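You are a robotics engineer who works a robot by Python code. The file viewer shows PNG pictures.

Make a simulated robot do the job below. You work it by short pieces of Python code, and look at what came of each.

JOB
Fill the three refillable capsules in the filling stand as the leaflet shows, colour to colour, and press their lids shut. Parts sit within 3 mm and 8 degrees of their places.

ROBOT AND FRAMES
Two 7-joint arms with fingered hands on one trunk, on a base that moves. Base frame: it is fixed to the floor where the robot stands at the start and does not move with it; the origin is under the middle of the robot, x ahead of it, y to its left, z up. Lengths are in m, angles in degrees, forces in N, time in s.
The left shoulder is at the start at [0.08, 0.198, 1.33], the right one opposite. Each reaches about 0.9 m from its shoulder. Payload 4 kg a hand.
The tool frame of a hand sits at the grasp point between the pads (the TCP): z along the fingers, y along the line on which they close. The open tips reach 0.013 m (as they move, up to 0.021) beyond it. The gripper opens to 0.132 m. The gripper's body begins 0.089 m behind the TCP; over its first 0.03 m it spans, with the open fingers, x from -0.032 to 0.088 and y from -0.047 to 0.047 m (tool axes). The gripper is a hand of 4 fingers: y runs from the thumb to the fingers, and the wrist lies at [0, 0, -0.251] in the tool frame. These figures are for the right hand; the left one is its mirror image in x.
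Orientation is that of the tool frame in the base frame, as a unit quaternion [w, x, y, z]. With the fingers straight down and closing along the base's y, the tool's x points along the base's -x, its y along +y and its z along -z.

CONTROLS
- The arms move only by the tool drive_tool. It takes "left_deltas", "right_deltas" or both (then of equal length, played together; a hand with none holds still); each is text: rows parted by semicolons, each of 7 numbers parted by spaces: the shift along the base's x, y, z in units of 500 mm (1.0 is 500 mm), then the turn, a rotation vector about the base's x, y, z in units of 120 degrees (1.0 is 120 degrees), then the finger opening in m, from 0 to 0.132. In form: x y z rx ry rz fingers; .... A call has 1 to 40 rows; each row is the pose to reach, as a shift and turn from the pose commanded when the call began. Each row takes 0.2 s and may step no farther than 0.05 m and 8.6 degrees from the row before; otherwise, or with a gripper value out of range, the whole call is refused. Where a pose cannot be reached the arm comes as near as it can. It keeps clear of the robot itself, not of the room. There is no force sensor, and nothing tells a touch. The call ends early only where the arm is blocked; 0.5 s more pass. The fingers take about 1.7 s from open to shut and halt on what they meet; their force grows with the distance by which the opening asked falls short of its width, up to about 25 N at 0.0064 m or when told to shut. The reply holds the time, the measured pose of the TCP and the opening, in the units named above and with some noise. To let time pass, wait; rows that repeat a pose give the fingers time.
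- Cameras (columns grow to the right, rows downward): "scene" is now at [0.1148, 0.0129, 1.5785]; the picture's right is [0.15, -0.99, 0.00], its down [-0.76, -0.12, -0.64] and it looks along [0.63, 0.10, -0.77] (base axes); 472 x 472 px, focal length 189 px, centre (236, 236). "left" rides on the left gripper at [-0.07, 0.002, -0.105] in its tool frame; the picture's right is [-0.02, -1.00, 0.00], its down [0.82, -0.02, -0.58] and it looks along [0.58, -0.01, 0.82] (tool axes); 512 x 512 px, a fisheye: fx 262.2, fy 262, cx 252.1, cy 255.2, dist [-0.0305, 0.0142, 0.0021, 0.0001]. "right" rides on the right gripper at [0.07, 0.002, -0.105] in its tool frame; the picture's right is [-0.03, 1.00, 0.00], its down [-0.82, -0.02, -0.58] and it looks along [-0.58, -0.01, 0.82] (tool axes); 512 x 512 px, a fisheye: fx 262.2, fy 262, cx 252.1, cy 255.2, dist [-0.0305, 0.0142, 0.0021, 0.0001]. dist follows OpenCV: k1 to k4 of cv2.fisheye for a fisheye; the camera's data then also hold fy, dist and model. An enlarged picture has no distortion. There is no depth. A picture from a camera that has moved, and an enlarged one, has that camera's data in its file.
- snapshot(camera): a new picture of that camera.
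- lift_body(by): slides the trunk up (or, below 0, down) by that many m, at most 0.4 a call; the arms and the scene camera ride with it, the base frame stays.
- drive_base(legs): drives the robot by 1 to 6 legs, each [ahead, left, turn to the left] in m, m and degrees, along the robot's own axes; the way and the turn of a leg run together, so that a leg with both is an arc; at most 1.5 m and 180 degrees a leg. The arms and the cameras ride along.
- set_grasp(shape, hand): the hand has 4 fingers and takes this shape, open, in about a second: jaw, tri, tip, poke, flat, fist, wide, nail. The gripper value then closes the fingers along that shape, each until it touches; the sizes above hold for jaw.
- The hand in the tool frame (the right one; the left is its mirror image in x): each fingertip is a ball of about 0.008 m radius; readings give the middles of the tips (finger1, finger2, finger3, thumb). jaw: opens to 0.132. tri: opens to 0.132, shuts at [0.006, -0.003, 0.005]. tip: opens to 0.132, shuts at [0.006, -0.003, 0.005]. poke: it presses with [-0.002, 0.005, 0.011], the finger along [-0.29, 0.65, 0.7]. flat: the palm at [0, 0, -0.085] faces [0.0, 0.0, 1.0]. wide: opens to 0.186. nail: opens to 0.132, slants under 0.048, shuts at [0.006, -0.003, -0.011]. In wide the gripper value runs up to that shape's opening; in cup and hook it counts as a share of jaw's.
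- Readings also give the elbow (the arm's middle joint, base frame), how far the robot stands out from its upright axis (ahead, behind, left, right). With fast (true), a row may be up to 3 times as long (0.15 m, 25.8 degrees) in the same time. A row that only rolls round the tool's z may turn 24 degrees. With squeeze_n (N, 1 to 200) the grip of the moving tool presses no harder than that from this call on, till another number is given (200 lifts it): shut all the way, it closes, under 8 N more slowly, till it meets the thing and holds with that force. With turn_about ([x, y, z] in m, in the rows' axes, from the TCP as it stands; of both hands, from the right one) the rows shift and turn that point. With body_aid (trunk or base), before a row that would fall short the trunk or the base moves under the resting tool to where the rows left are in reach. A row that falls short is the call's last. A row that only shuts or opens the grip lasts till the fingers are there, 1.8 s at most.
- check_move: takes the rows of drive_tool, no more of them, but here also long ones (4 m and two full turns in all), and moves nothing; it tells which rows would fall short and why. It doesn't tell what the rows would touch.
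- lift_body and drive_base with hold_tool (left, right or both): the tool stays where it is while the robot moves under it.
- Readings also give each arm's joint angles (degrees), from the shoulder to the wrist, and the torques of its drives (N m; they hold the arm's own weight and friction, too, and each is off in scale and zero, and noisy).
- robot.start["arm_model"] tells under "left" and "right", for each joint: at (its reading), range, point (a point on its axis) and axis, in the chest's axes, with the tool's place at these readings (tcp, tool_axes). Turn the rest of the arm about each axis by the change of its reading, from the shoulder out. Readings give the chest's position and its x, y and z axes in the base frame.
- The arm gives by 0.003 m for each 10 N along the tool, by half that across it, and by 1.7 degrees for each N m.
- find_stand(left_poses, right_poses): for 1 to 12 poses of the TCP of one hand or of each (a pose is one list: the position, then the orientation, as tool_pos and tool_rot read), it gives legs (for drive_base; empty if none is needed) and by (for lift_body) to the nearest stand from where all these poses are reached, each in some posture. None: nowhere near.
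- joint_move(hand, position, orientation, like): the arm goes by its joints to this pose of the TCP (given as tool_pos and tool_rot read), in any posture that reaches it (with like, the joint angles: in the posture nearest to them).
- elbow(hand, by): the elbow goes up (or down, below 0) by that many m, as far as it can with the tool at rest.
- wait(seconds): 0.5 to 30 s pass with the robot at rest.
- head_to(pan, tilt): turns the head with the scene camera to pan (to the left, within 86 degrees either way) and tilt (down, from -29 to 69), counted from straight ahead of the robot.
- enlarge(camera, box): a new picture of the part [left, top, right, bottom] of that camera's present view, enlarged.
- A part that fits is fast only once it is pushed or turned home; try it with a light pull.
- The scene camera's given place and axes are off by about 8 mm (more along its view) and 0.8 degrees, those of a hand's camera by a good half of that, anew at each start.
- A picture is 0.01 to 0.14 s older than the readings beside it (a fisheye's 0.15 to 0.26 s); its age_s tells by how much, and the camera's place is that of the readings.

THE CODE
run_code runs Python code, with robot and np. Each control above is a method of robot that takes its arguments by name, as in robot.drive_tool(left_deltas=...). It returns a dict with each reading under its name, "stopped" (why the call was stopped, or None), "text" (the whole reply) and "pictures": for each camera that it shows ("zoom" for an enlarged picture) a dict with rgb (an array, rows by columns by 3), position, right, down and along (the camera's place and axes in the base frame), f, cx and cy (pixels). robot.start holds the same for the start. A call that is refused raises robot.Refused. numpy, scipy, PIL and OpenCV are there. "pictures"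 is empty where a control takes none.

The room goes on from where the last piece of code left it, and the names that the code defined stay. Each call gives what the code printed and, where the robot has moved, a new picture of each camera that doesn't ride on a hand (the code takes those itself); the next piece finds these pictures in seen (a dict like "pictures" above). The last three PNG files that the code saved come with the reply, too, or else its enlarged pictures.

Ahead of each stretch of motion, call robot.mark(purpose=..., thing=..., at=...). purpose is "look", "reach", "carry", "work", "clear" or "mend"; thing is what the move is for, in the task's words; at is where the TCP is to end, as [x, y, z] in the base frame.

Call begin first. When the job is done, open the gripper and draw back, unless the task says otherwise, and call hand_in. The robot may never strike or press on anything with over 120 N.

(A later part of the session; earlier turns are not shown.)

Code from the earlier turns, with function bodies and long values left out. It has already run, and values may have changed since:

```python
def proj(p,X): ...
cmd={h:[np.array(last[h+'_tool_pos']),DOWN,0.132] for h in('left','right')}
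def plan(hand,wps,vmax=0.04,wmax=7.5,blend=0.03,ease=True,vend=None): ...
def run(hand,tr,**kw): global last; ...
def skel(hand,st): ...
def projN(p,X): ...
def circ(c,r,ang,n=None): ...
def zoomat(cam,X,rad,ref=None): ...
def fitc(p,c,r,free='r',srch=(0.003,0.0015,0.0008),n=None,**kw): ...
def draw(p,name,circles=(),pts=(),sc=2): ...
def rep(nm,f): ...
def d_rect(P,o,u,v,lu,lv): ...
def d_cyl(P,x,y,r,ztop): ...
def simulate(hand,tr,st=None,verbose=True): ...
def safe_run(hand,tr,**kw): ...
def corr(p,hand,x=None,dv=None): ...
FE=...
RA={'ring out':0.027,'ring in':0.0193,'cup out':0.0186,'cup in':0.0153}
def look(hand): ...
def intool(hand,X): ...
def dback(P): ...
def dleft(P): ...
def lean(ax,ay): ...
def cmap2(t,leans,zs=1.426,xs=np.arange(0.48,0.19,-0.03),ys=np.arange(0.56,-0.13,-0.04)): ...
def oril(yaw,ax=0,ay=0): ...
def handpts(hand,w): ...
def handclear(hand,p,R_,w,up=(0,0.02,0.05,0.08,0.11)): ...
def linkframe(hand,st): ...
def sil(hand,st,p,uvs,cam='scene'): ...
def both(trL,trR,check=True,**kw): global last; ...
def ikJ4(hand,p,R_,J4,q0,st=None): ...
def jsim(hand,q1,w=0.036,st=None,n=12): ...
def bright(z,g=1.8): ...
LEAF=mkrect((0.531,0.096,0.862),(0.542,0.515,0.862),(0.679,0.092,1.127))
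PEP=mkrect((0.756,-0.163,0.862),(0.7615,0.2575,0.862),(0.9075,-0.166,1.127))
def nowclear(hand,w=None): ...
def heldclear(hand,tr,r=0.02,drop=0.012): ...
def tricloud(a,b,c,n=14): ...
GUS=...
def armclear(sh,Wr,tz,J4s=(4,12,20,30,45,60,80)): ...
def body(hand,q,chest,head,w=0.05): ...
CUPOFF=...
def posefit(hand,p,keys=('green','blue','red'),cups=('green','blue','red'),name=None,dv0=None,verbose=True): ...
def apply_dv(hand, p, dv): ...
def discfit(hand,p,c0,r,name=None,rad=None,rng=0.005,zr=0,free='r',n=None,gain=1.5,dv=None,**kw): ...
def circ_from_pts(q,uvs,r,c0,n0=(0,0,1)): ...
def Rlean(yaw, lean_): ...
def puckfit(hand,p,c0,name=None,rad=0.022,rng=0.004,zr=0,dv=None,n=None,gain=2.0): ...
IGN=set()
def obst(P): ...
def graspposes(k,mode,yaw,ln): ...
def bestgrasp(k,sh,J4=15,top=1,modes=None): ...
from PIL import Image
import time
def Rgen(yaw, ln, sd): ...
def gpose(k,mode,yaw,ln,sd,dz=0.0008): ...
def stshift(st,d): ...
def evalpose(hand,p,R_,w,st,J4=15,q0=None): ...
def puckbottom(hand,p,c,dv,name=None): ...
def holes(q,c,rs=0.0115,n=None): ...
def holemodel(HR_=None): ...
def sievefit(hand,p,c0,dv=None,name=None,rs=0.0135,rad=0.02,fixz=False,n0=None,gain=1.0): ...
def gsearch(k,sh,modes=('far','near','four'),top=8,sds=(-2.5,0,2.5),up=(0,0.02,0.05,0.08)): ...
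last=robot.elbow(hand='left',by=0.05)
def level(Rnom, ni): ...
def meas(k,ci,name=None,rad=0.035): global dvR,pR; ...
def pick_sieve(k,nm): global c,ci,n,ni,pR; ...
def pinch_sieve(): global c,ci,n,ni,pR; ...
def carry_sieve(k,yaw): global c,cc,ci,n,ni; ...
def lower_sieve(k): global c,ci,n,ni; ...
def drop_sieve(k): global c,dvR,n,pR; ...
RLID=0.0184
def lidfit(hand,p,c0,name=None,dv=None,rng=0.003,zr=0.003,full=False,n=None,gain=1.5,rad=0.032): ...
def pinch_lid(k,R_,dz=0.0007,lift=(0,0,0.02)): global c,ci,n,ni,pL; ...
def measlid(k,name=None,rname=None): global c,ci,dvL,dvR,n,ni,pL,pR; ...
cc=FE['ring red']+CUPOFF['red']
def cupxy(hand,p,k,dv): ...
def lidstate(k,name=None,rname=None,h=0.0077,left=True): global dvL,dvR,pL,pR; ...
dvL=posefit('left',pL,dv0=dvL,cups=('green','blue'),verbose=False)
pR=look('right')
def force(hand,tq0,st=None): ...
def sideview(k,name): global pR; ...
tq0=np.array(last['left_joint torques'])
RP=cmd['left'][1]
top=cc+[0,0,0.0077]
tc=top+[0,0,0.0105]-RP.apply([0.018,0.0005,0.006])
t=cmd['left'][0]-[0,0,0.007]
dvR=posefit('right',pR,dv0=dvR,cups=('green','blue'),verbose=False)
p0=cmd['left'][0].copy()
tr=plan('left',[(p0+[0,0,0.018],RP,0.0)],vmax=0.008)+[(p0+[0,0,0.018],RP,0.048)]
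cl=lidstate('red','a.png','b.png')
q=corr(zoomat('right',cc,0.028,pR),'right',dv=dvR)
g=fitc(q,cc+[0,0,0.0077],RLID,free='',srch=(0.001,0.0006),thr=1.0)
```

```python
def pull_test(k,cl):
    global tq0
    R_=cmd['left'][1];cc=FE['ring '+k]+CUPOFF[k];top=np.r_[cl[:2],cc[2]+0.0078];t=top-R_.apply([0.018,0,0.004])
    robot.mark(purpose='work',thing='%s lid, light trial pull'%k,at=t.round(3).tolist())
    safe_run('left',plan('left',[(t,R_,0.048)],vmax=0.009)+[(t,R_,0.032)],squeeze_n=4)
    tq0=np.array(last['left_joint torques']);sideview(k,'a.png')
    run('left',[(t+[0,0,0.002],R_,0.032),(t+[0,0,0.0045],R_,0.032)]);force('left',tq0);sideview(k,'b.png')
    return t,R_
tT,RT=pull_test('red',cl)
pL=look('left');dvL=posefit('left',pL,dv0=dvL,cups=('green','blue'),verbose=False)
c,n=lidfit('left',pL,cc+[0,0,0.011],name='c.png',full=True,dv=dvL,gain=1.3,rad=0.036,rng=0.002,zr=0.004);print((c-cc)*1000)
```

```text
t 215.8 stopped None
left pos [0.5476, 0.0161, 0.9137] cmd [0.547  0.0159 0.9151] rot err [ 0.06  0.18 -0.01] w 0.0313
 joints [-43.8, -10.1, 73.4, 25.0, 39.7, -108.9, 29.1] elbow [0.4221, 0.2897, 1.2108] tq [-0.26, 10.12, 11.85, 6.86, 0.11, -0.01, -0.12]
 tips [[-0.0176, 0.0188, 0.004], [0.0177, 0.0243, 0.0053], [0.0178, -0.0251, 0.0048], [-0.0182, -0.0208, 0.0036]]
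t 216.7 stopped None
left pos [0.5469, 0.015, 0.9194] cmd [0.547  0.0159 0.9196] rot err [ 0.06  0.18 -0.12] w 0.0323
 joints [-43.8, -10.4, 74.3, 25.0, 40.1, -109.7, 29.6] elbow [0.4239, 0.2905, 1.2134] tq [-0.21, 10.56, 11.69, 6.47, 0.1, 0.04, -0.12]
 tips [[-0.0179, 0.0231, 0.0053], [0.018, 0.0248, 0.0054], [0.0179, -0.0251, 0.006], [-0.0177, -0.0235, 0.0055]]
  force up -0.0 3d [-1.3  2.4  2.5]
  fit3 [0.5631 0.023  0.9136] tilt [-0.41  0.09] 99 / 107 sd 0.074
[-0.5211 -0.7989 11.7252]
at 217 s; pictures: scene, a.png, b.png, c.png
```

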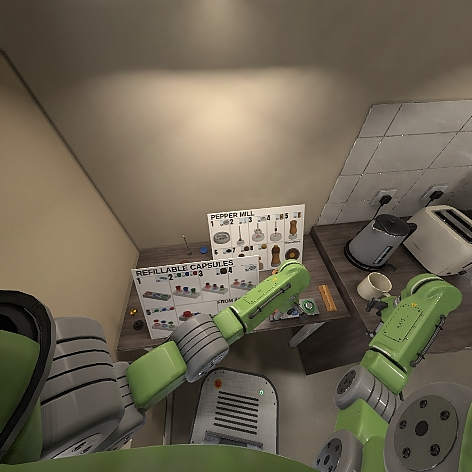

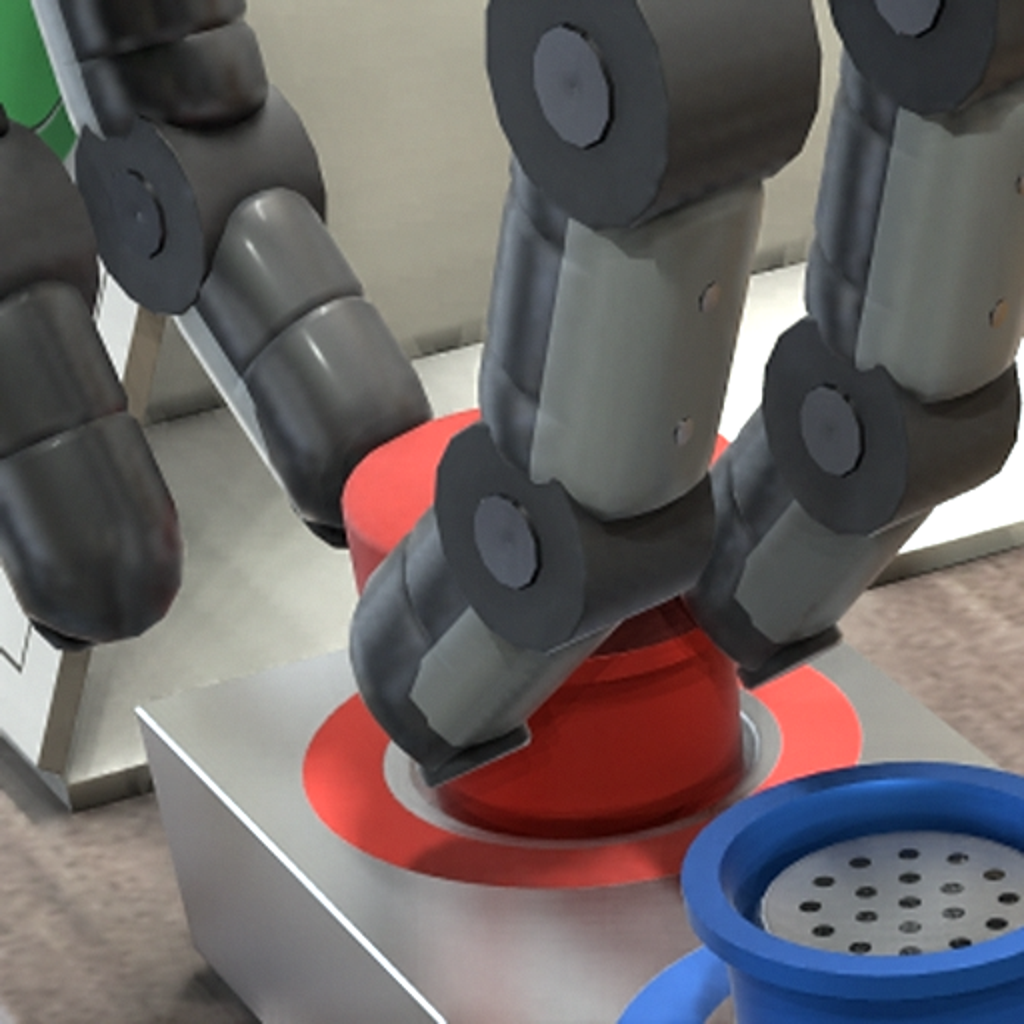

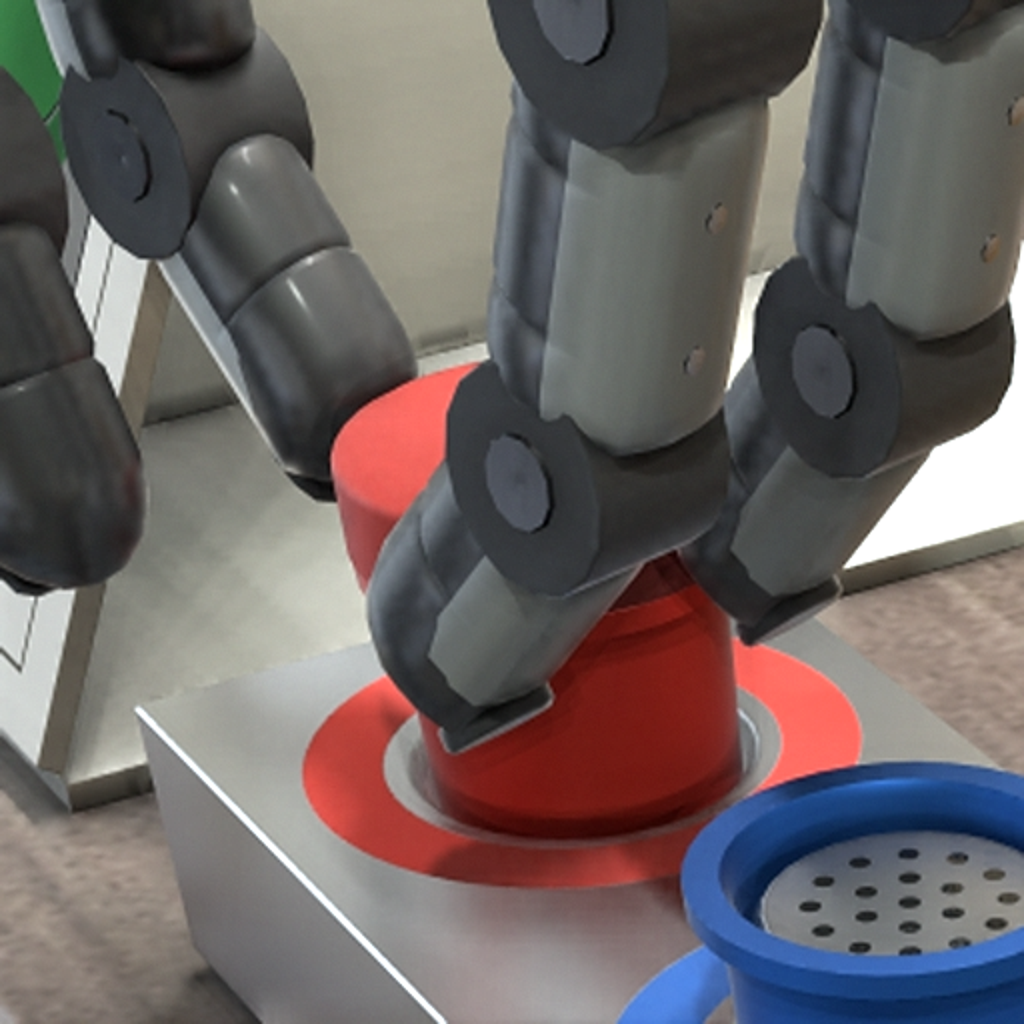

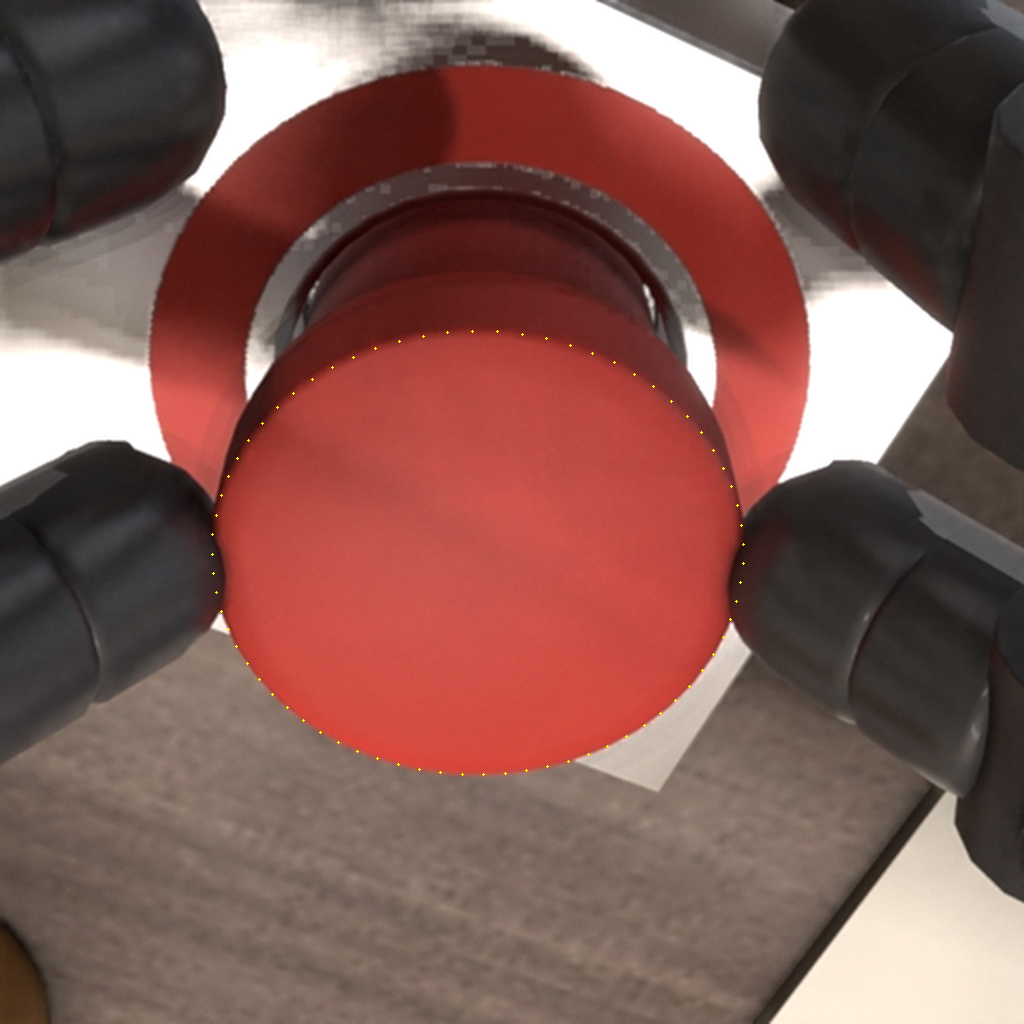

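```python
robot.mark(purpose='clear',thing='red capsule',at=tT.round(3).tolist())
t=tT+[0.0003,0.0003,-0.0004]
run('left',[(tT+[0,0,0.002],RT,0.032),(t,RT,0.032),(t,RT,0.054),(t,RT,0.054),(t,RT,0.054)])
cl=lidstate('red',None,'a.png')
ps=robot.snapshot(camera='scene')['pictures']['scene']
P_,A_=skel('left',last);off=np.array(last['left_tool_pos'])-P_[7];P_=P_+off
uv=proj(ps,P_[5]);print(uv,P_[4:],A_[4:])
z=robot.enlarge(camera='scene',box=[int(uv[0]-50),int(uv[1]-30),int(uv[0]+30),int(uv[1]+50)])['pictures']['zoom']
Image.fromarray(z['rgb'].astype(np.uint8)).resize((1024,1024),Image.BICUBIC).save('s.png')
Image.fromarray(pR['rgb'][::-1,::-1].astype(np.uint8)).resize((1024,1024),Image.BICUBIC).save('r.png')
```

```text
t 218.2 stopped None
left pos [0.5469, 0.0153, 0.9149] cmd [0.5473 0.0162 0.9147] rot err [ 0.06  0.18 -0.01] w 0.0542
 joints [-44.0, -9.9, 73.2, 24.9, 39.6, -108.7, 29.2] elbow [0.4199, 0.2892, 1.2103] tq [-0.21, 10.24, 11.56, 6.5, 0.08, 0.0, -0.11]
 tips [[-0.0185, 0.0345, 0.0052], [0.0184, 0.0343, 0.0047], [0.0176, -0.0355, 0.0052], [-0.0181, -0.0352, 0.0049]]
  fit3 [0.563  0.0225 0.9101] tilt [0.44 0.29] 113 / 118 sd 0.071
 L: lid off [-0.62 -1.23  8.3 ]
[291.5236 276.9037] [[0.4686 0.2023 1.1722]
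 [0.5675 0.0201 1.1654]
 [0.5618 0.0188 1.0957]
 [0.5469 0.0153 0.9149]] [[-0.4768  0.8784  0.0324]
 [-0.8168  0.105   0.5672]
 [ 0.0821  0.0189  0.9965]]
at 218 s; pictures: scene, a.png, s.png, r.png
```

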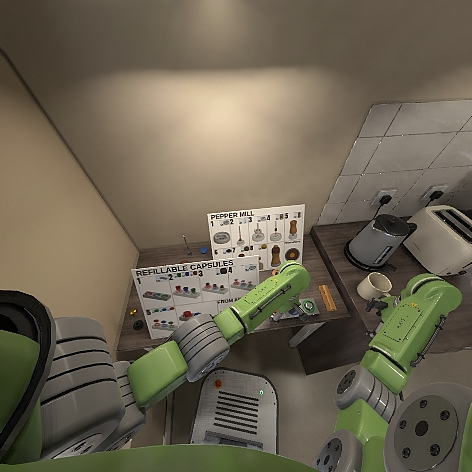

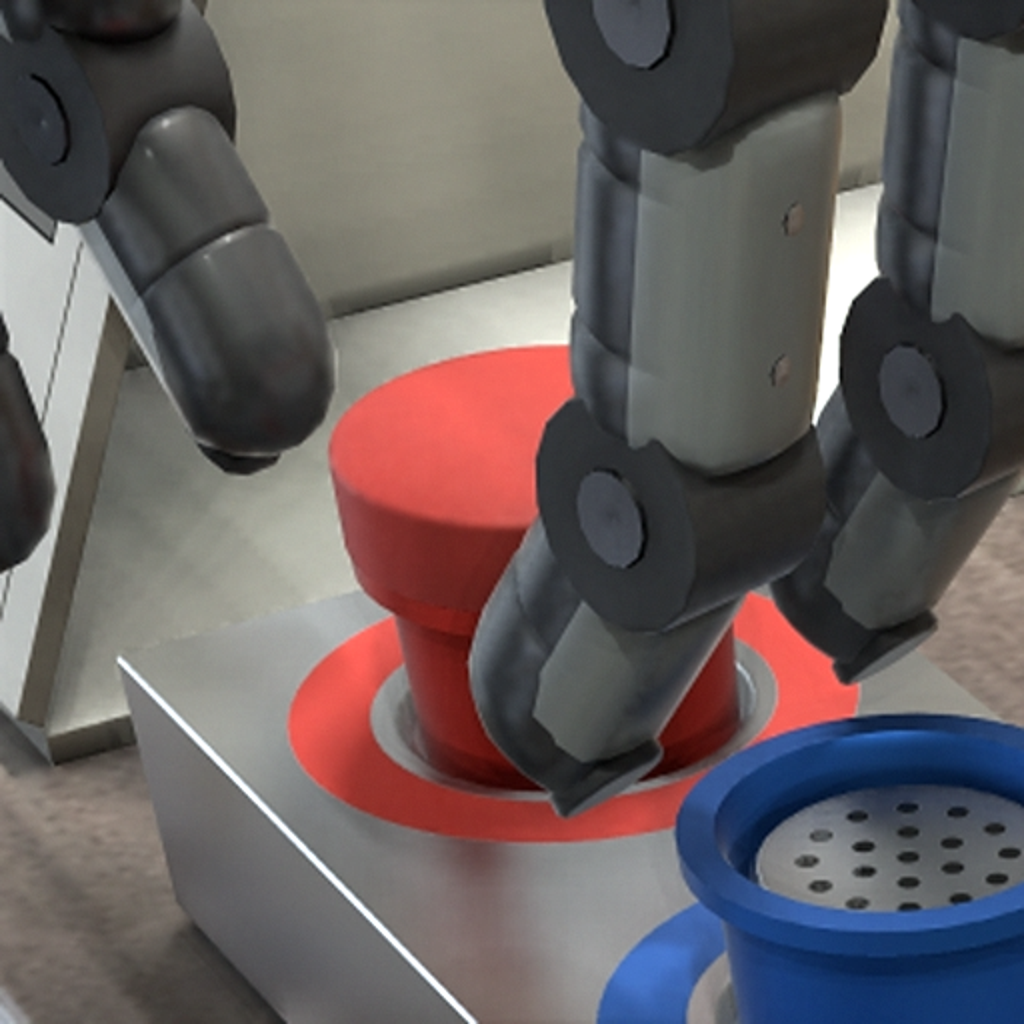

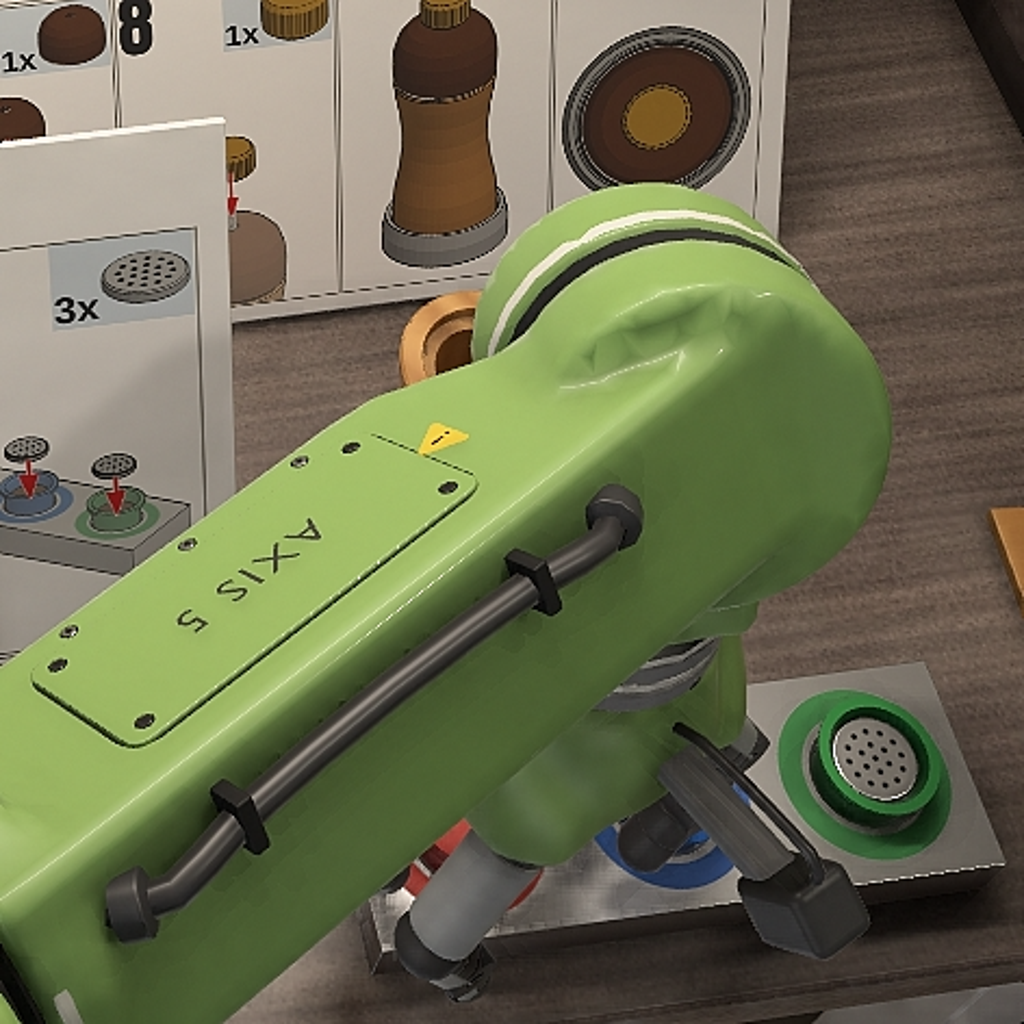

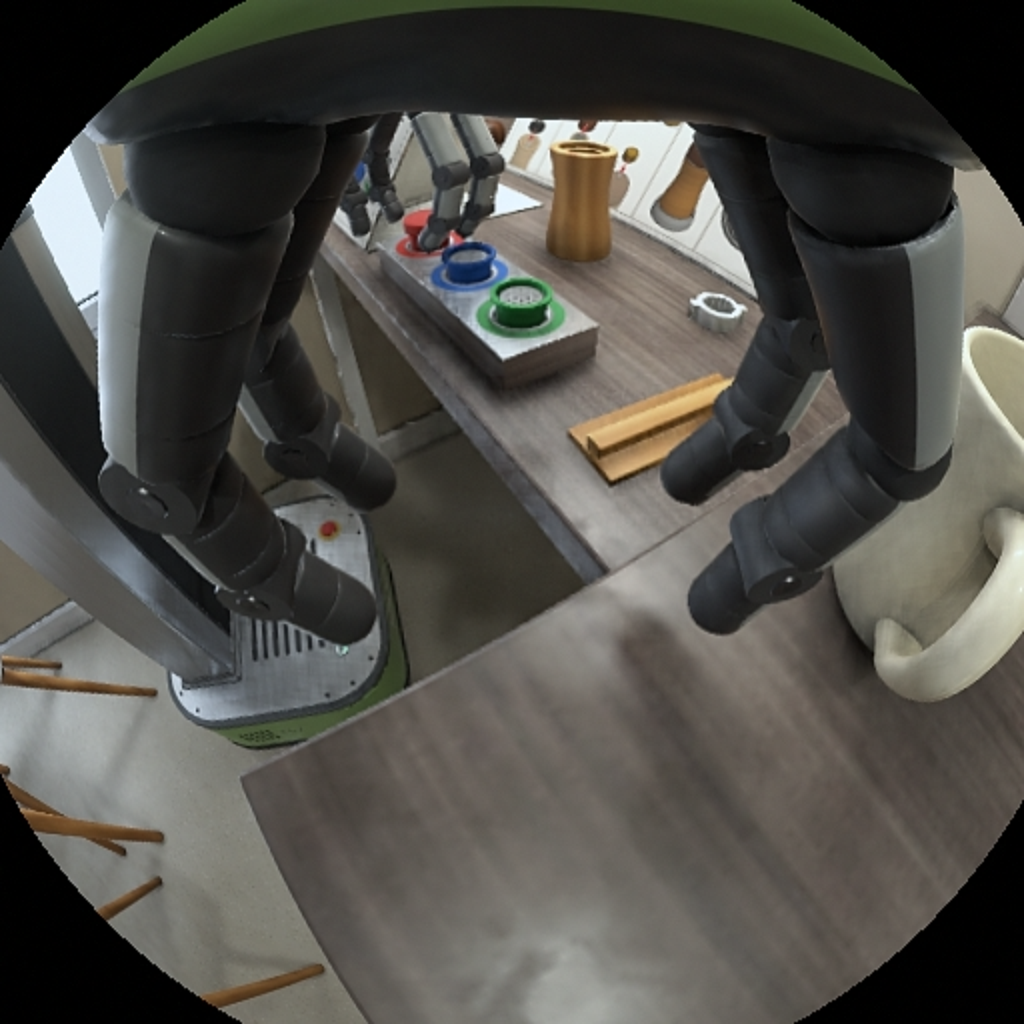

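```python
pL=look('left');qc=corr(pL,'left');t_,R_=cmd['left'][0],cmd['left'][1]
z=robot.enlarge(camera='left',box=[20,170,200,350])['pictures']['zoom'];qz=corr(z,'left')
P0,r0,nm0=handpts('left',0.054)
im=Image.fromarray(np.clip(z['rgb'].astype(float)*2.0,0,255).astype(np.uint8)).resize((1024,1024),Image.BICUBIC)
from PIL import ImageDraw
d=ImageDraw.Draw(im);s=1024/z['rgb'].shape[1]
for y in np.arange(0.02,0.0801,0.005):
    for zz_ in np.arange(-0.09,0.0101,0.005):
        X=t_+R_.apply([-0.0275,y,zz_]);u=projN(qz,X[None])[0]*s
        big=(round(y*1000)%10==0 and round(zz_*1000)%10==0)
        d.ellipse([u[0]-2,u[1]-2,u[0]+2,u[1]+2],fill=(255,255,0) if big else (255,0,0))
        if big and round(zz_*1000)%20==0: d.text((u[0]+3,u[1]),'%d,%d'%(round(y*1000),round(zz_*1000)),fill=(0,255,255))
im.save('a.png')
qr=corr(zoomat('right',t_+R_.apply([0,0,-0.03]),0.075,pR),'right',dv=dvR)
im=Image.fromarray(np.clip(qr['rgb'].astype(float)*1.6,0,255).astype(np.uint8)).resize((1024,1024),Image.BICUBIC);d=ImageDraw.Draw(im);s=1024/qr['rgb'].shape[1]
dvL=posefit('left',pL,dv0=dvL,cups=('green','blue'),verbose=False);apply_dv('left',pL,dvL);t_,R_=cmd['left'][0],cmd['left'][1]
for p_,r_,n_ in zip(P0,r0,nm0):
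    if n_ in('finger','tip'):
        X=t_+R_.apply(p_);u=projN(qr,X[None])[0]*s;rr=r_*qr['f']/((X-qr['position'])@qr['along'])*s;d.ellipse([u[0]-rr,u[1]-rr,u[0]+rr,u[1]+rr],outline=(255,255,0))
im.rotate(180).save('b.png')
```

```text
at 218 s; pictures: a.png, b.png
```

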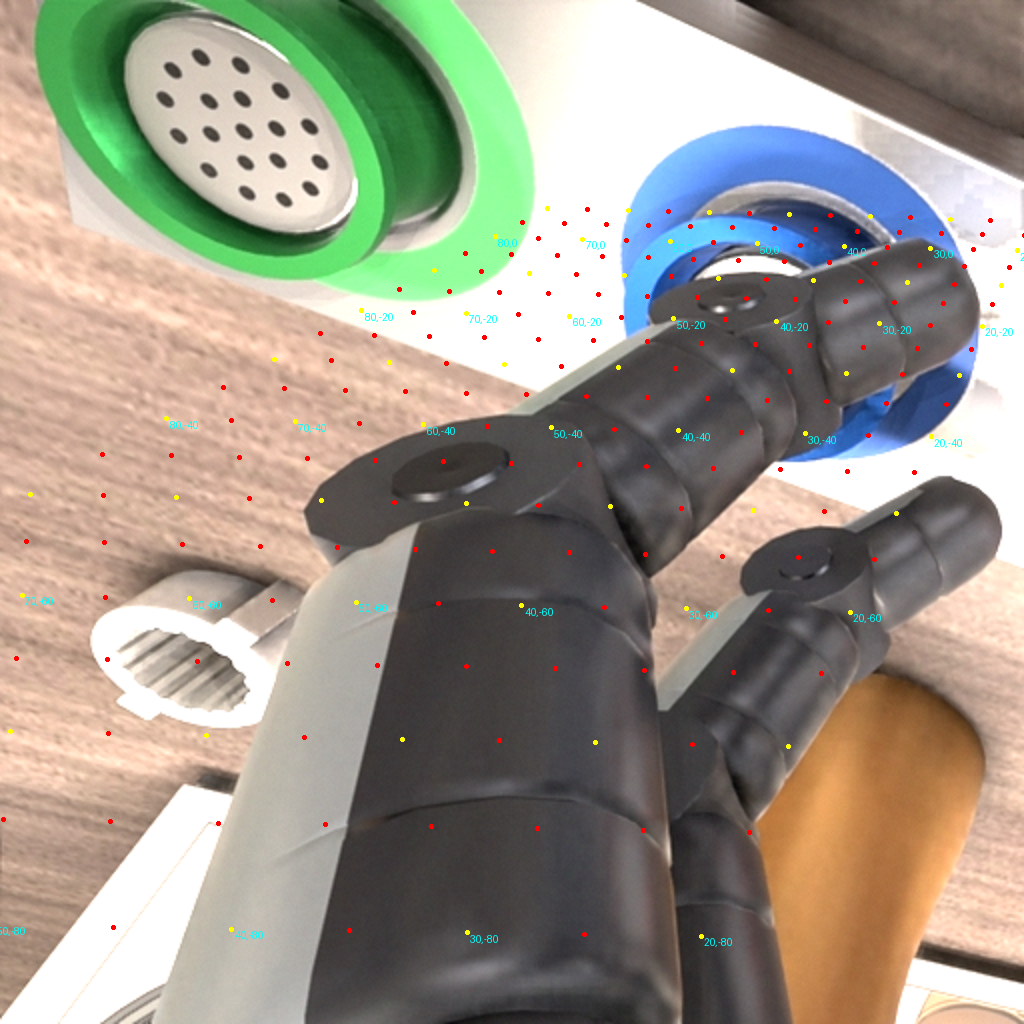

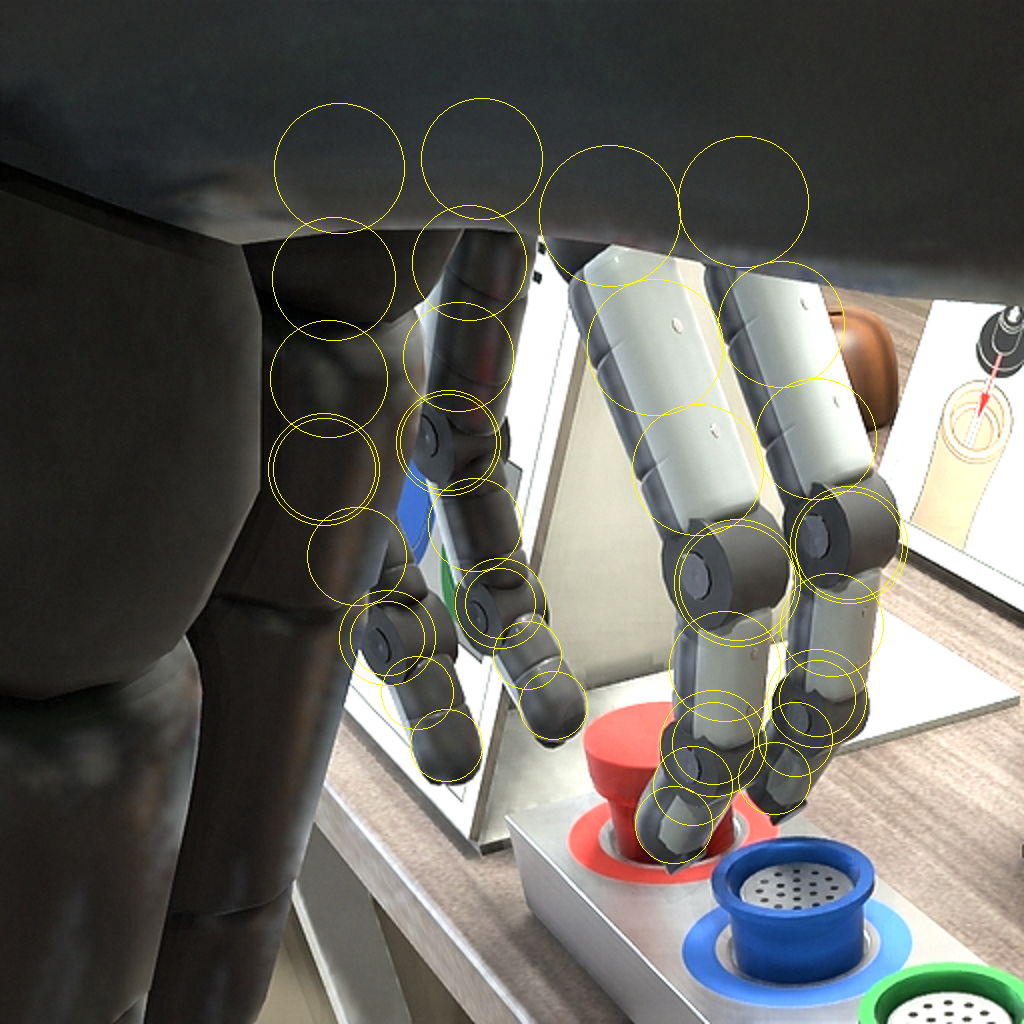

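```python
from scipy.optimize import minimize
def pose6(v): return np.array(v[:3]),Rgen(v[3],v[4],v[5])
_HP={}
def hpts(w):
    k=round(w,4)
    if k not in _HP:
        P0,r,nm=handpts('left',k);r=r.copy();nm=list(nm)
        for i,n_ in enumerate(nm):
            if n_=='finger': r[i]-=0.001
        _HP[k]=(np.vstack([P0,[0,0,-0.251]]),np.r_[r,0.053],nm+['wrist'])
    return _HP[k]
def obs_small(P):
    return {'pep':d_rect(P,*PEP)-0.002,'back':dback(P),'shaft':np.minimum(d_cyl(P,*SHAFT,0.004,1.015),d_cyl(P,*SHAFT,0.014,0.885)),'dome':d_cyl(P,0.8373,0.398,0.027,0.898),'gusset':GUS.query(P)[0]-0.004,'leaf':d_rect(P,*LEAF)-0.002}
SHAFT=(0.9158,0.377)
def cl6(v,w):
    p,R_=pose6(v);P0,r,nm=hpts(w);P=p+R_.apply(P0);o=obs_small(P)
    return {k:((d-r).min(),nm[int(np.argmin(d-r))]) for k,d in o.items()},np.concatenate([d-r-(0.002 if k=='shaft' else 0) for k,d in o.items()])
def fmt(c): return sorted([(round(a*1000,1),k,b) for k,(a,b) in c.items()])[:3]
LB=np.array([0.922,0.3037,0.8715])
def gv(x):
    R_=Rgen(x[0],x[1],x[2]);t=LB-R_.apply([0.018+x[4]/1000,x[3]/1000,0.005]);return np.r_[t,x[:3]]
def soft(d,s=0.001): m=d.min();return m-s*np.log(np.exp(-(d-m)/s).sum())
for y0 in(-165,-195,-215):
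    so=minimize(lambda x:-soft(cl6(gv(x),0.044)[1])*1000,[y0,0,-2,0,0],bounds=[(-240,-140),(-0.5,10),(-3,1),(-1.5,1.5),(-1.5,1.5)],method='Powell')
    print(so.x.round(1),gv(so.x)[:3],fmt(cl6(gv(so.x),0.044)[0]))
```

```text
[-189.    -0.5   -2.7   -1.5   -0.7] [0.9047 0.3051 0.8764] [(np.float64(6.9), 'pep', 'wrist'), (np.float64(8.9), 'shaft', 'finger'), (np.float64(18.7), 'back', 'block')]
[-189.4   -0.5   -2.6   -1.5   -0.2] [0.9042 0.3054 0.8764] [(np.float64(7.1), 'pep', 'wrist'), (np.float64(8.8), 'shaft', 'finger'), (np.float64(19.2), 'back', 'block')]
[-232.8   -0.5    1.    -1.5   -1.5] [0.9107 0.3159 0.8763] [(np.float64(4.0), 'back', 'finger'), (np.float64(4.7), 'pep', 'wrist'), (np.float64(4.8), 'shaft', 'finger')]
at 218 s; pictures: none, as the robot has not moved
```

```python
vG=gv([-189.4,0,-2.6,-1.0,0]);print(vG,fmt(cl6(vG,0.044)[0]))
v0=np.array([0.80,0.30,1.10,-185,0,0])
zs=np.array([1.06,1.02,0.985,0.955,0.93,0.91,0.895]);ws=[0.02,0.02,0.02,0.02,0.025,0.036,0.044]
def build(x):
    X=x.reshape(len(zs),5);V=[v0]+[np.array([a[0]/1000,a[1]/1000,z,a[2],a[3],a[4]]) for a,z in zip(X,zs)]+[vG];return np.array(V),[0.02]+ws+[0.044]
SC=np.array([1000,1000,1000,1,3,3])
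def cost(x):
    V,W=build(x);tot=0
    for i in range(len(V)-1):
        for s in(0.33,0.67,1.0):
            if i==len(V)-2 and s==1.0: continue
            d=soft(cl6(V[i]*(1-s)+V[i+1]*s,W[i]*(1-s)+W[i+1]*s)[1])*1000;tot+=np.exp(-(min(d,30)-6)/4)
    tot+=0.004*((np.diff(V*SC,2,axis=0)**2)[:,[0,1,3,4,5]].sum())/10
    # the last stretch has to come straight down over the lid
    p,R_=pose6(V[-2]);e=(p+R_.apply([0.018,0,0.005])-LB)[:2]*1000;tot+=0.3*max(abs(e[1]+1)-1,0)**2+0.05*max(abs(e[0])-6,0)**2
    return tot
best=None
for init in(0,1):
    s_=(v0[2]-zs)/(v0[2]-vG[2]);X=np.array([[(v0[0]+(vG[0]-v0[0])*(s if init==0 else min(1,s*3)))*1000,(0.335-0.03*s)*1000,-189,0,-2.6] for s in s_])
    t0=time.time();so=minimize(cost,X.ravel(),method='L-BFGS-B',options=dict(maxiter=25,eps=0.05));print(init,so.fun,time.time()-t0)
    if best is None or so.fun<best.fun: best=so
    if time.time()-t0>40: break
VB,WB=build(best.x)
for i in range(len(VB)):
    print(VB[i].round(4),WB[i],fmt(cl6(VB[i],WB[i])[0]))
    if i<len(VB)-1: print('      mid',fmt(cl6((VB[i]+VB[i+1])/2,(WB[i]+WB[i+1])/2)[0]))
```

```text
[   0.9041    0.3059    0.8765 -189.4       0.       -2.6   ] [(np.float64(6.9), 'pep', 'wrist'), (np.float64(8.5), 'shaft', 'finger'), (np.float64(18.1), 'back', 'block')]
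0 7.010882277827507 13.689475536346436
1 9.16869730066113 12.794977188110352
[   0.8    0.3    1.1 -185.     0.     0. ] 0.02 [(np.float64(61.8), 'pep', 'tip'), (np.float64(75.1), 'leaf', 'cam'), (np.float64(108.8), 'gusset', 'finger')]
      mid [(np.float64(50.1), 'pep', 'tip'), (np.float64(61.2), 'leaf', 'cam'), (np.float64(104.4), 'gusset', 'finger')]
[   0.8192    0.3186    1.06   -187.8314   -2.0527   -6.3452] 0.02 [(np.float64(43.1), 'pep', 'tip'), (np.float64(52.3), 'leaf', 'cam'), (np.float64(83.8), 'shaft', 'tip')]
      mid [(np.float64(38.8), 'pep', 'finger'), (np.float64(48.9), 'leaf', 'cam'), (np.float64(64.3), 'shaft', 'finger')]
[   0.835     0.3369    1.02   -187.1802   -3.3434  -12.1761] 0.02 [(np.float64(37.6), 'pep', 'finger'), (np.float64(47.8), 'shaft', 'finger'), (np.float64(52.8), 'leaf', 'cam')]
      mid [(np.float64(34.9), 'pep', 'finger'), (np.float64(40.9), 'shaft', 'finger'), (np.float64(60.9), 'leaf', 'cam')]
[   0.8475    0.3437    0.985  -181.8711   -2.6276  -16.4178] 0.02 [(np.float64(35.9), 'shaft', 'finger'), (np.float64(37.9), 'pep', 'finger'), (np.float64(68.7), 'dome', 'tip')]
      mid [(np.float64(30.2), 'shaft', 'finger'), (np.float64(32.1), 'pep', 'finger'), (np.float64(56.1), 'dome', 'tip')]
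[   0.8657    0.3295    0.955  -170.4844   -0.61    -17.8023] 0.02 [(np.float64(22.9), 'pep', 'finger'), (np.float64(25.7), 'shaft', 'finger'), (np.float64(46.7), 'dome', 'tip')]
      mid [(np.float64(14.6), 'pep', 'finger'), (np.float64(22.1), 'shaft', 'palm'), (np.float64(45.6), 'dome', 'finger')]
[   0.877     0.3007    0.93   -163.6923    1.8555  -15.4886] 0.025 [(np.float64(15.5), 'pep', 'finger'), (np.float64(19.9), 'shaft', 'palm'), (np.float64(45.8), 'dome', 'finger')]
      mid [(np.float64(12.9), 'shaft', 'finger'), (np.float64(15.5), 'pep', 'palm'), (np.float64(35.5), 'back', 'block')]
[   0.8906    0.2852    0.91   -186.4403    3.5675  -10.6584] 0.036 [(np.float64(10.7), 'pep', 'palm'), (np.float64(15.0), 'back', 'wrist'), (np.float64(19.3), 'shaft', 'finger')]
      mid [(np.float64(13.1), 'shaft', 'finger'), (np.float64(14.2), 'back', 'wrist'), (np.float64(15.6), 'pep', 'palm')]
[   0.8986    0.3049    0.895  -191.7301    2.2284   -3.3803] 0.044 [(np.float64(9.3), 'shaft', 'finger'), (np.float64(9.5), 'pep', 'wrist'), (np.float64(14.9), 'back', 'wrist')]
      mid [(np.float64(7.7), 'pep', 'wrist'), (np.float64(8.9), 'shaft', 'finger'), (np.float64(17.5), 'back', 'wrist')]
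[   0.9041    0.3059    0.8765 -189.4       0.       -2.6   ] 0.044 [(np.float64(6.9), 'pep', 'wrist'), (np.float64(8.5), 'shaft', 'finger'), (np.float64(18.1), 'back', 'block')]
at 218 s; pictures: none, as the robot has not moved
```

```python
def build2(x):
    X=x.reshape(len(zs),4);V=[v0]+[np.array([a[0]/1000,a[1]/1000,z,-189.4,a[2],a[3]]) for a,z in zip(X,zs)]+[vG];return np.array(V),[0.02]+ws+[0.044]
def cost2(x):
    V,W=build2(x);tot=0
    for i in range(len(V)-1):
        for s in(0.33,0.67,1.0):
            if i==len(V)-2 and s==1.0: continue
            d=soft(cl6(V[i]*(1-s)+V[i+1]*s,W[i]*(1-s)+W[i+1]*s)[1])*1000;tot+=np.exp(-(min(d,30)-6)/4)
    tot+=0.003*((np.diff(V*SC*[1,1,1,1,1.5,1.5],2,axis=0)**2)[:,[0,1,4,5]].sum())+0.004*(V[:,5]**2).sum()
    p,R_=pose6(V[-2]);e=(p+R_.apply([0.018,0,0.005])-LB)[:2]*1000;tot+=0.3*max(abs(e[1]+1)-1,0)**2+0.05*max(abs(e[0])-6,0)**2
    return tot
X=VB[1:-1][:,[0,1,4,5]]*[1000,1000,1,0.5];so=minimize(cost2,X.ravel(),method='L-BFGS-B',options=dict(maxiter=60,eps=0.05));print(so.fun)
VB,WB=build2(so.x)
for i in range(len(VB)):
    print(VB[i].round(4),WB[i],[(float(a),b,c_) for a,b,c_ in fmt(cl6(VB[i],WB[i])[0])[:2]])
    if i<len(VB)-1: print('      mid',[(float(a),b,c_) for a,b,c_ in fmt(cl6((VB[i]+VB[i+1])/2,(WB[i]+WB[i+1])/2)[0])[:2]])
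```

```text
14.903186780125258
[   0.8    0.3    1.1 -185.     0.     0. ] 0.02 [(61.8, 'pep', 'tip'), (75.1, 'leaf', 'cam')]
      mid [(51.5, 'pep', 'tip'), (60.8, 'leaf', 'cam')]
[   0.8152    0.3189    1.06   -189.4      -1.2748   -1.5675] 0.02 [(44.8, 'pep', 'finger'), (50.7, 'leaf', 'cam')]
      mid [(37.3, 'pep', 'finger'), (46.3, 'leaf', 'cam')]
[   0.83      0.3335    1.02   -189.4      -2.2695   -2.9565] 0.02 [(31.1, 'pep', 'finger'), (48.8, 'leaf', 'cam')]
      mid [(23.0, 'pep', 'finger'), (43.2, 'shaft', 'finger')]
[   0.8441    0.3379    0.985  -189.4      -2.6914   -4.0718] 0.02 [(19.8, 'pep', 'finger'), (34.3, 'shaft', 'finger')]
      mid [(15.7, 'pep', 'finger'), (24.7, 'shaft', 'finger')]
[   0.8597    0.3278    0.955  -189.4      -2.3919   -4.6547] 0.02 [(16.1, 'pep', 'finger'), (16.4, 'shaft', 'finger')]
      mid [(5.0, 'pep', 'finger'), (8.2, 'shaft', 'finger')]
[   0.879     0.3055    0.93   -189.4      -1.3569   -4.6092] 0.025 [(6.5, 'pep', 'finger'), (8.1, 'shaft', 'finger')]
      mid [(7.8, 'pep', 'palm'), (8.5, 'shaft', 'finger')]
[   0.8975    0.2974    0.91   -189.4      -0.2207   -4.2503] 0.036 [(9.0, 'pep', 'palm'), (13.1, 'shaft', 'finger')]
      mid [(10.9, 'shaft', 'finger'), (12.4, 'pep', 'wrist')]
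[   0.9036    0.304     0.895  -189.4       0.0809   -3.2029] 0.044 [(9.6, 'shaft', 'finger'), (10.4, 'pep', 'wrist')]
      mid [(8.0, 'pep', 'wrist'), (9.1, 'shaft', 'finger')]
[   0.9041    0.3059    0.8765 -189.4       0.       -2.6   ] 0.044 [(6.9, 'pep', 'wrist'), (8.5, 'shaft', 'finger')]
at 218 s; pictures: none, as the robot has not moved
```

```python
def cost3(x):
    V,W=build(x);tot=0
    for i in range(len(V)-1):
        for s in(0.25,0.5,0.75,1.0):
            if i==len(V)-2 and s==1.0: continue
            d=soft(cl6(V[i]*(1-s)+V[i+1]*s,W[i]*(1-s)+W[i+1]*s)[1])*1000;tot+=np.exp(-(min(d,30)-6)/3.5)
    tot+=0.0012*((np.diff(V*SC*[1,1,1,1.2,1.5,1.5],2,axis=0)**2)[:,[0,1,3,4,5]].sum())+0.001*(V[:,5]**2).sum()
    p,R_=pose6(V[-2]);e=(p+R_.apply([0.018,0,0.005])-LB)[:2]*1000;tot+=0.3*max(abs(e[1]+1)-1,0)**2+0.05*max(abs(e[0])-6,0)**2
    return tot
v0=np.array([0.80,0.30,1.10,-168,0,0]);ws=[0.02,0.02,0.02,0.02,0.02,0.032,0.044]
X=best.x.reshape(-1,5).copy();X[:4,2]=-168;X[:,4]*=0.7
so=minimize(cost3,X.ravel(),method='L-BFGS-B',options=dict(maxiter=50,eps=0.05));print(so.fun)
VB,WB=build(so.x)
for i in range(len(VB)):
    print(VB[i].round(4),WB[i],[(float(a),b,c_) for a,b,c_ in fmt(cl6(VB[i],WB[i])[0])[:2]])
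    if i<len(VB)-1: print('      mid',[(float(a),b,c_) for a,b,c_ in fmt(cl6((VB[i]+VB[i+1])/2,(WB[i]+WB[i+1])/2)[0])[:2]])
IGN.clear();IGN.add('lid blue');p0=cmd['left'][0].copy()
trA=plan('left',[(p0+[0,-0.002,0.025],RT,0.054),(p0+[0.002,-0.004,0.07],RT,0.04),((0.61,-0.012,1.075),RT,0.02),((0.775,0.02,1.125),Rgen(-162,0,0),0.02),((0.795,0.27,1.11),Rgen(-166,0,0),0.02),pose6(VB[1])+(0.02,),pose6(VB[2])+(0.02,)],blend=0.06)
q=simulate('left',trA,verbose=False);print(q.round(0))
st=dict(last);st['left_joint angles']=ikJ4('left',*pose6(VB[2]),12,q,st)[0]
_=simulate('left',[pose6(v)+(w_,) for v,w_ in zip(VB[2:],WB[2:])],st)
```

```text
9.764663105394378
[   0.8    0.3    1.1 -168.     0.     0. ] 0.02 [(60.0, 'pep', 'tip'), (74.7, 'leaf', 'finger')]
      mid [(48.0, 'pep', 'finger'), (64.5, 'leaf', 'cam')]
[   0.8171    0.3192    1.06   -161.588     0.67     -3.439 ] 0.02 [(37.3, 'pep', 'finger'), (57.3, 'leaf', 'cam')]
      mid [(28.9, 'pep', 'finger'), (56.2, 'leaf', 'cam')]
[   0.8346    0.3318    1.02   -155.2003    1.5315   -6.563 ] 0.02 [(30.2, 'pep', 'finger'), (61.0, 'leaf', 'cam')]
      mid [(21.3, 'pep', 'finger'), (54.5, 'shaft', 'tip')]
[   0.8543    0.3337    0.985  -148.7634    2.5759   -8.8647] 0.02 [(19.2, 'pep', 'finger'), (46.0, 'shaft', 'tip')]
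      mid [(18.0, 'pep', 'finger'), (39.8, 'shaft', 'finger')]
[   0.8747    0.3193    0.955  -148.8729    3.3098   -9.6749] 0.02 [(22.4, 'pep', 'finger'), (32.5, 'shaft', 'finger')]
      mid [(19.9, 'pep', 'palm'), (22.9, 'shaft', 'palm')]
[   0.8933    0.297     0.93   -156.1551    3.1744   -8.9835] 0.02 [(13.5, 'pep', 'palm'), (18.0, 'shaft', 'palm')]
      mid [(12.1, 'pep', 'palm'), (13.3, 'shaft', 'finger')]
[   0.9067    0.2857    0.91   -171.7545    1.8279   -6.7094] 0.032 [(13.4, 'pep', 'wrist'), (14.4, 'back', 'block')]
      mid [(11.5, 'shaft', 'finger'), (11.7, 'back', 'block')]
[   0.9105    0.3021    0.895  -183.3797    0.6375   -3.8698] 0.044 [(9.8, 'shaft', 'finger'), (10.2, 'back', 'block')]
      mid [(8.1, 'pep', 'wrist'), (9.2, 'shaft', 'finger')]
[   0.9041    0.3059    0.8765 -189.4       0.       -2.6   ] 0.044 [(6.9, 'pep', 'wrist'), (8.5, 'shaft', 'finger')]
worst (0.02, 'cups', 'tip', 0)
[  12.   -0.   71.   33.   52. -127.  -13.]
0 [0.8346 0.3318 1.02  ] [  12.   -1.   85.   12.   45. -116.  -20.] 0.0 0.0 [(0.029, 'pep', 'finger'), (0.061, 'leaf', 'cam')]
1 [0.8543 0.3337 0.985 ] [  13.    4.   76.   12.   43. -108.  -20.] 0.0 0.0 [(0.018, 'pep', 'finger'), (0.046, 'shaft', 'tip')]
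2 [0.8747 0.3193 0.955 ] [  12.   13.   64.   11.   41. -102.  -23.] 0.0 0.0 [(0.021, 'pep', 'finger'), (0.031, 'shaft', 'finger')]
3 [0.8933 0.297  0.93  ] [ 10.  24.  49.  10.  39. -97. -31.] 0.0 0.0 [(0.013, 'pep', 'palm'), (0.017, 'shaft', 'finger')]
4 [0.9067 0.2857 0.91  ] [  8.  37.  31.  10.  35. -93. -46.] 0.0 0.0 [(0.014, 'back', 'block'), (0.014, 'pep', 'wrist')]
5 [0.9105 0.3021 0.895 ] [  8.  41.  23.  12.  31. -92. -58.] 0.0 0.0 [(0.009, 'shaft', 'finger'), (0.01, 'back', 'block')]
6 [0.9041 0.3059 0.8765] [  8.  40.  21.  14.  29. -89. -64.] 0.0 0.0 [(0.007, 'pep', 'wrist'), (0.007, 'shaft', 'finger')]
worst (0.007, 'pep', 'wrist', 6)
at 218 s; pictures: none, as the robot has not moved
```

```python
robot.mark(purpose='reach',thing='blue lid',at=vG[:3].round(3).tolist())
safe_run('left',trA);nowclear('left')
pL=look('left');print(cmd['left'][0]);pA=pL
qc=corr(pL,'left')
im=Image.fromarray(np.clip(pL['rgb'].astype(float)*1.4,0,255).astype(np.uint8)).resize((1024,1024),Image.BICUBIC);d=ImageDraw.Draw(im)
def dots(d,q,X,col,s=2):
    for u in projN(q,np.array(X))*s: d.ellipse([u[0]-1.5,u[1]-1.5,u[0]+1.5,u[1]+1.5],fill=col)
EDGE=np.array([PEP[0]+PEP[1]*PEP[3]+PEP[2]*s for s in np.linspace(0,PEP[4],30)])
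dots(d,qc,EDGE,(255,0,0));dots(d,qc,[[*SHAFT,z] for z in np.linspace(0.865,1.015,16)],(255,255,0));dots(d,qc,circ(LB,0.0184,np.linspace(0,6.28,20)),(0,255,0))
im.save('l.png')
c,_=lidfit('left',pL,LB,name='a.png',rng=0.008,zr=0)
g,q=discfit('left',pL,LB,RLID,rng=0.008)
```

```text
t 222.9 stopped None
left pos [0.8376, 0.3323, 1.0182] cmd [0.8346 0.3318 1.02  ] rot err [ 0.1  -0.05  0.28] w 0.0195
 joints [11.7, 0.3, 71.9, 33.0, 53.2, -129.5, -11.0] elbow [0.5251, 0.3922, 1.225] tq [-0.21, 11.88, 12.13, 6.63, 0.02, 0.1, -0.14]
 tips [[-0.0181, 0.0185, 0.0054], [0.0174, 0.0177, 0.0053], [0.0182, -0.0183, 0.0055], [-0.0179, -0.0181, 0.006]]
 clear now [(0.029, 'pep', 'finger'), (0.053, 'leaf', 'fore'), (0.06, 'shaft', 'tip')] trunk [-0.829, 0.011]
[0.8369 0.3317 1.0197]
 lid [0.9216 0.304  0.8714] r 0.01840 67 sd 0.084
 disc [0.9216 0.304  0.8715] r 0.01837 76 sd 0.114
at 223 s; pictures: scene, l.png, a.png
```

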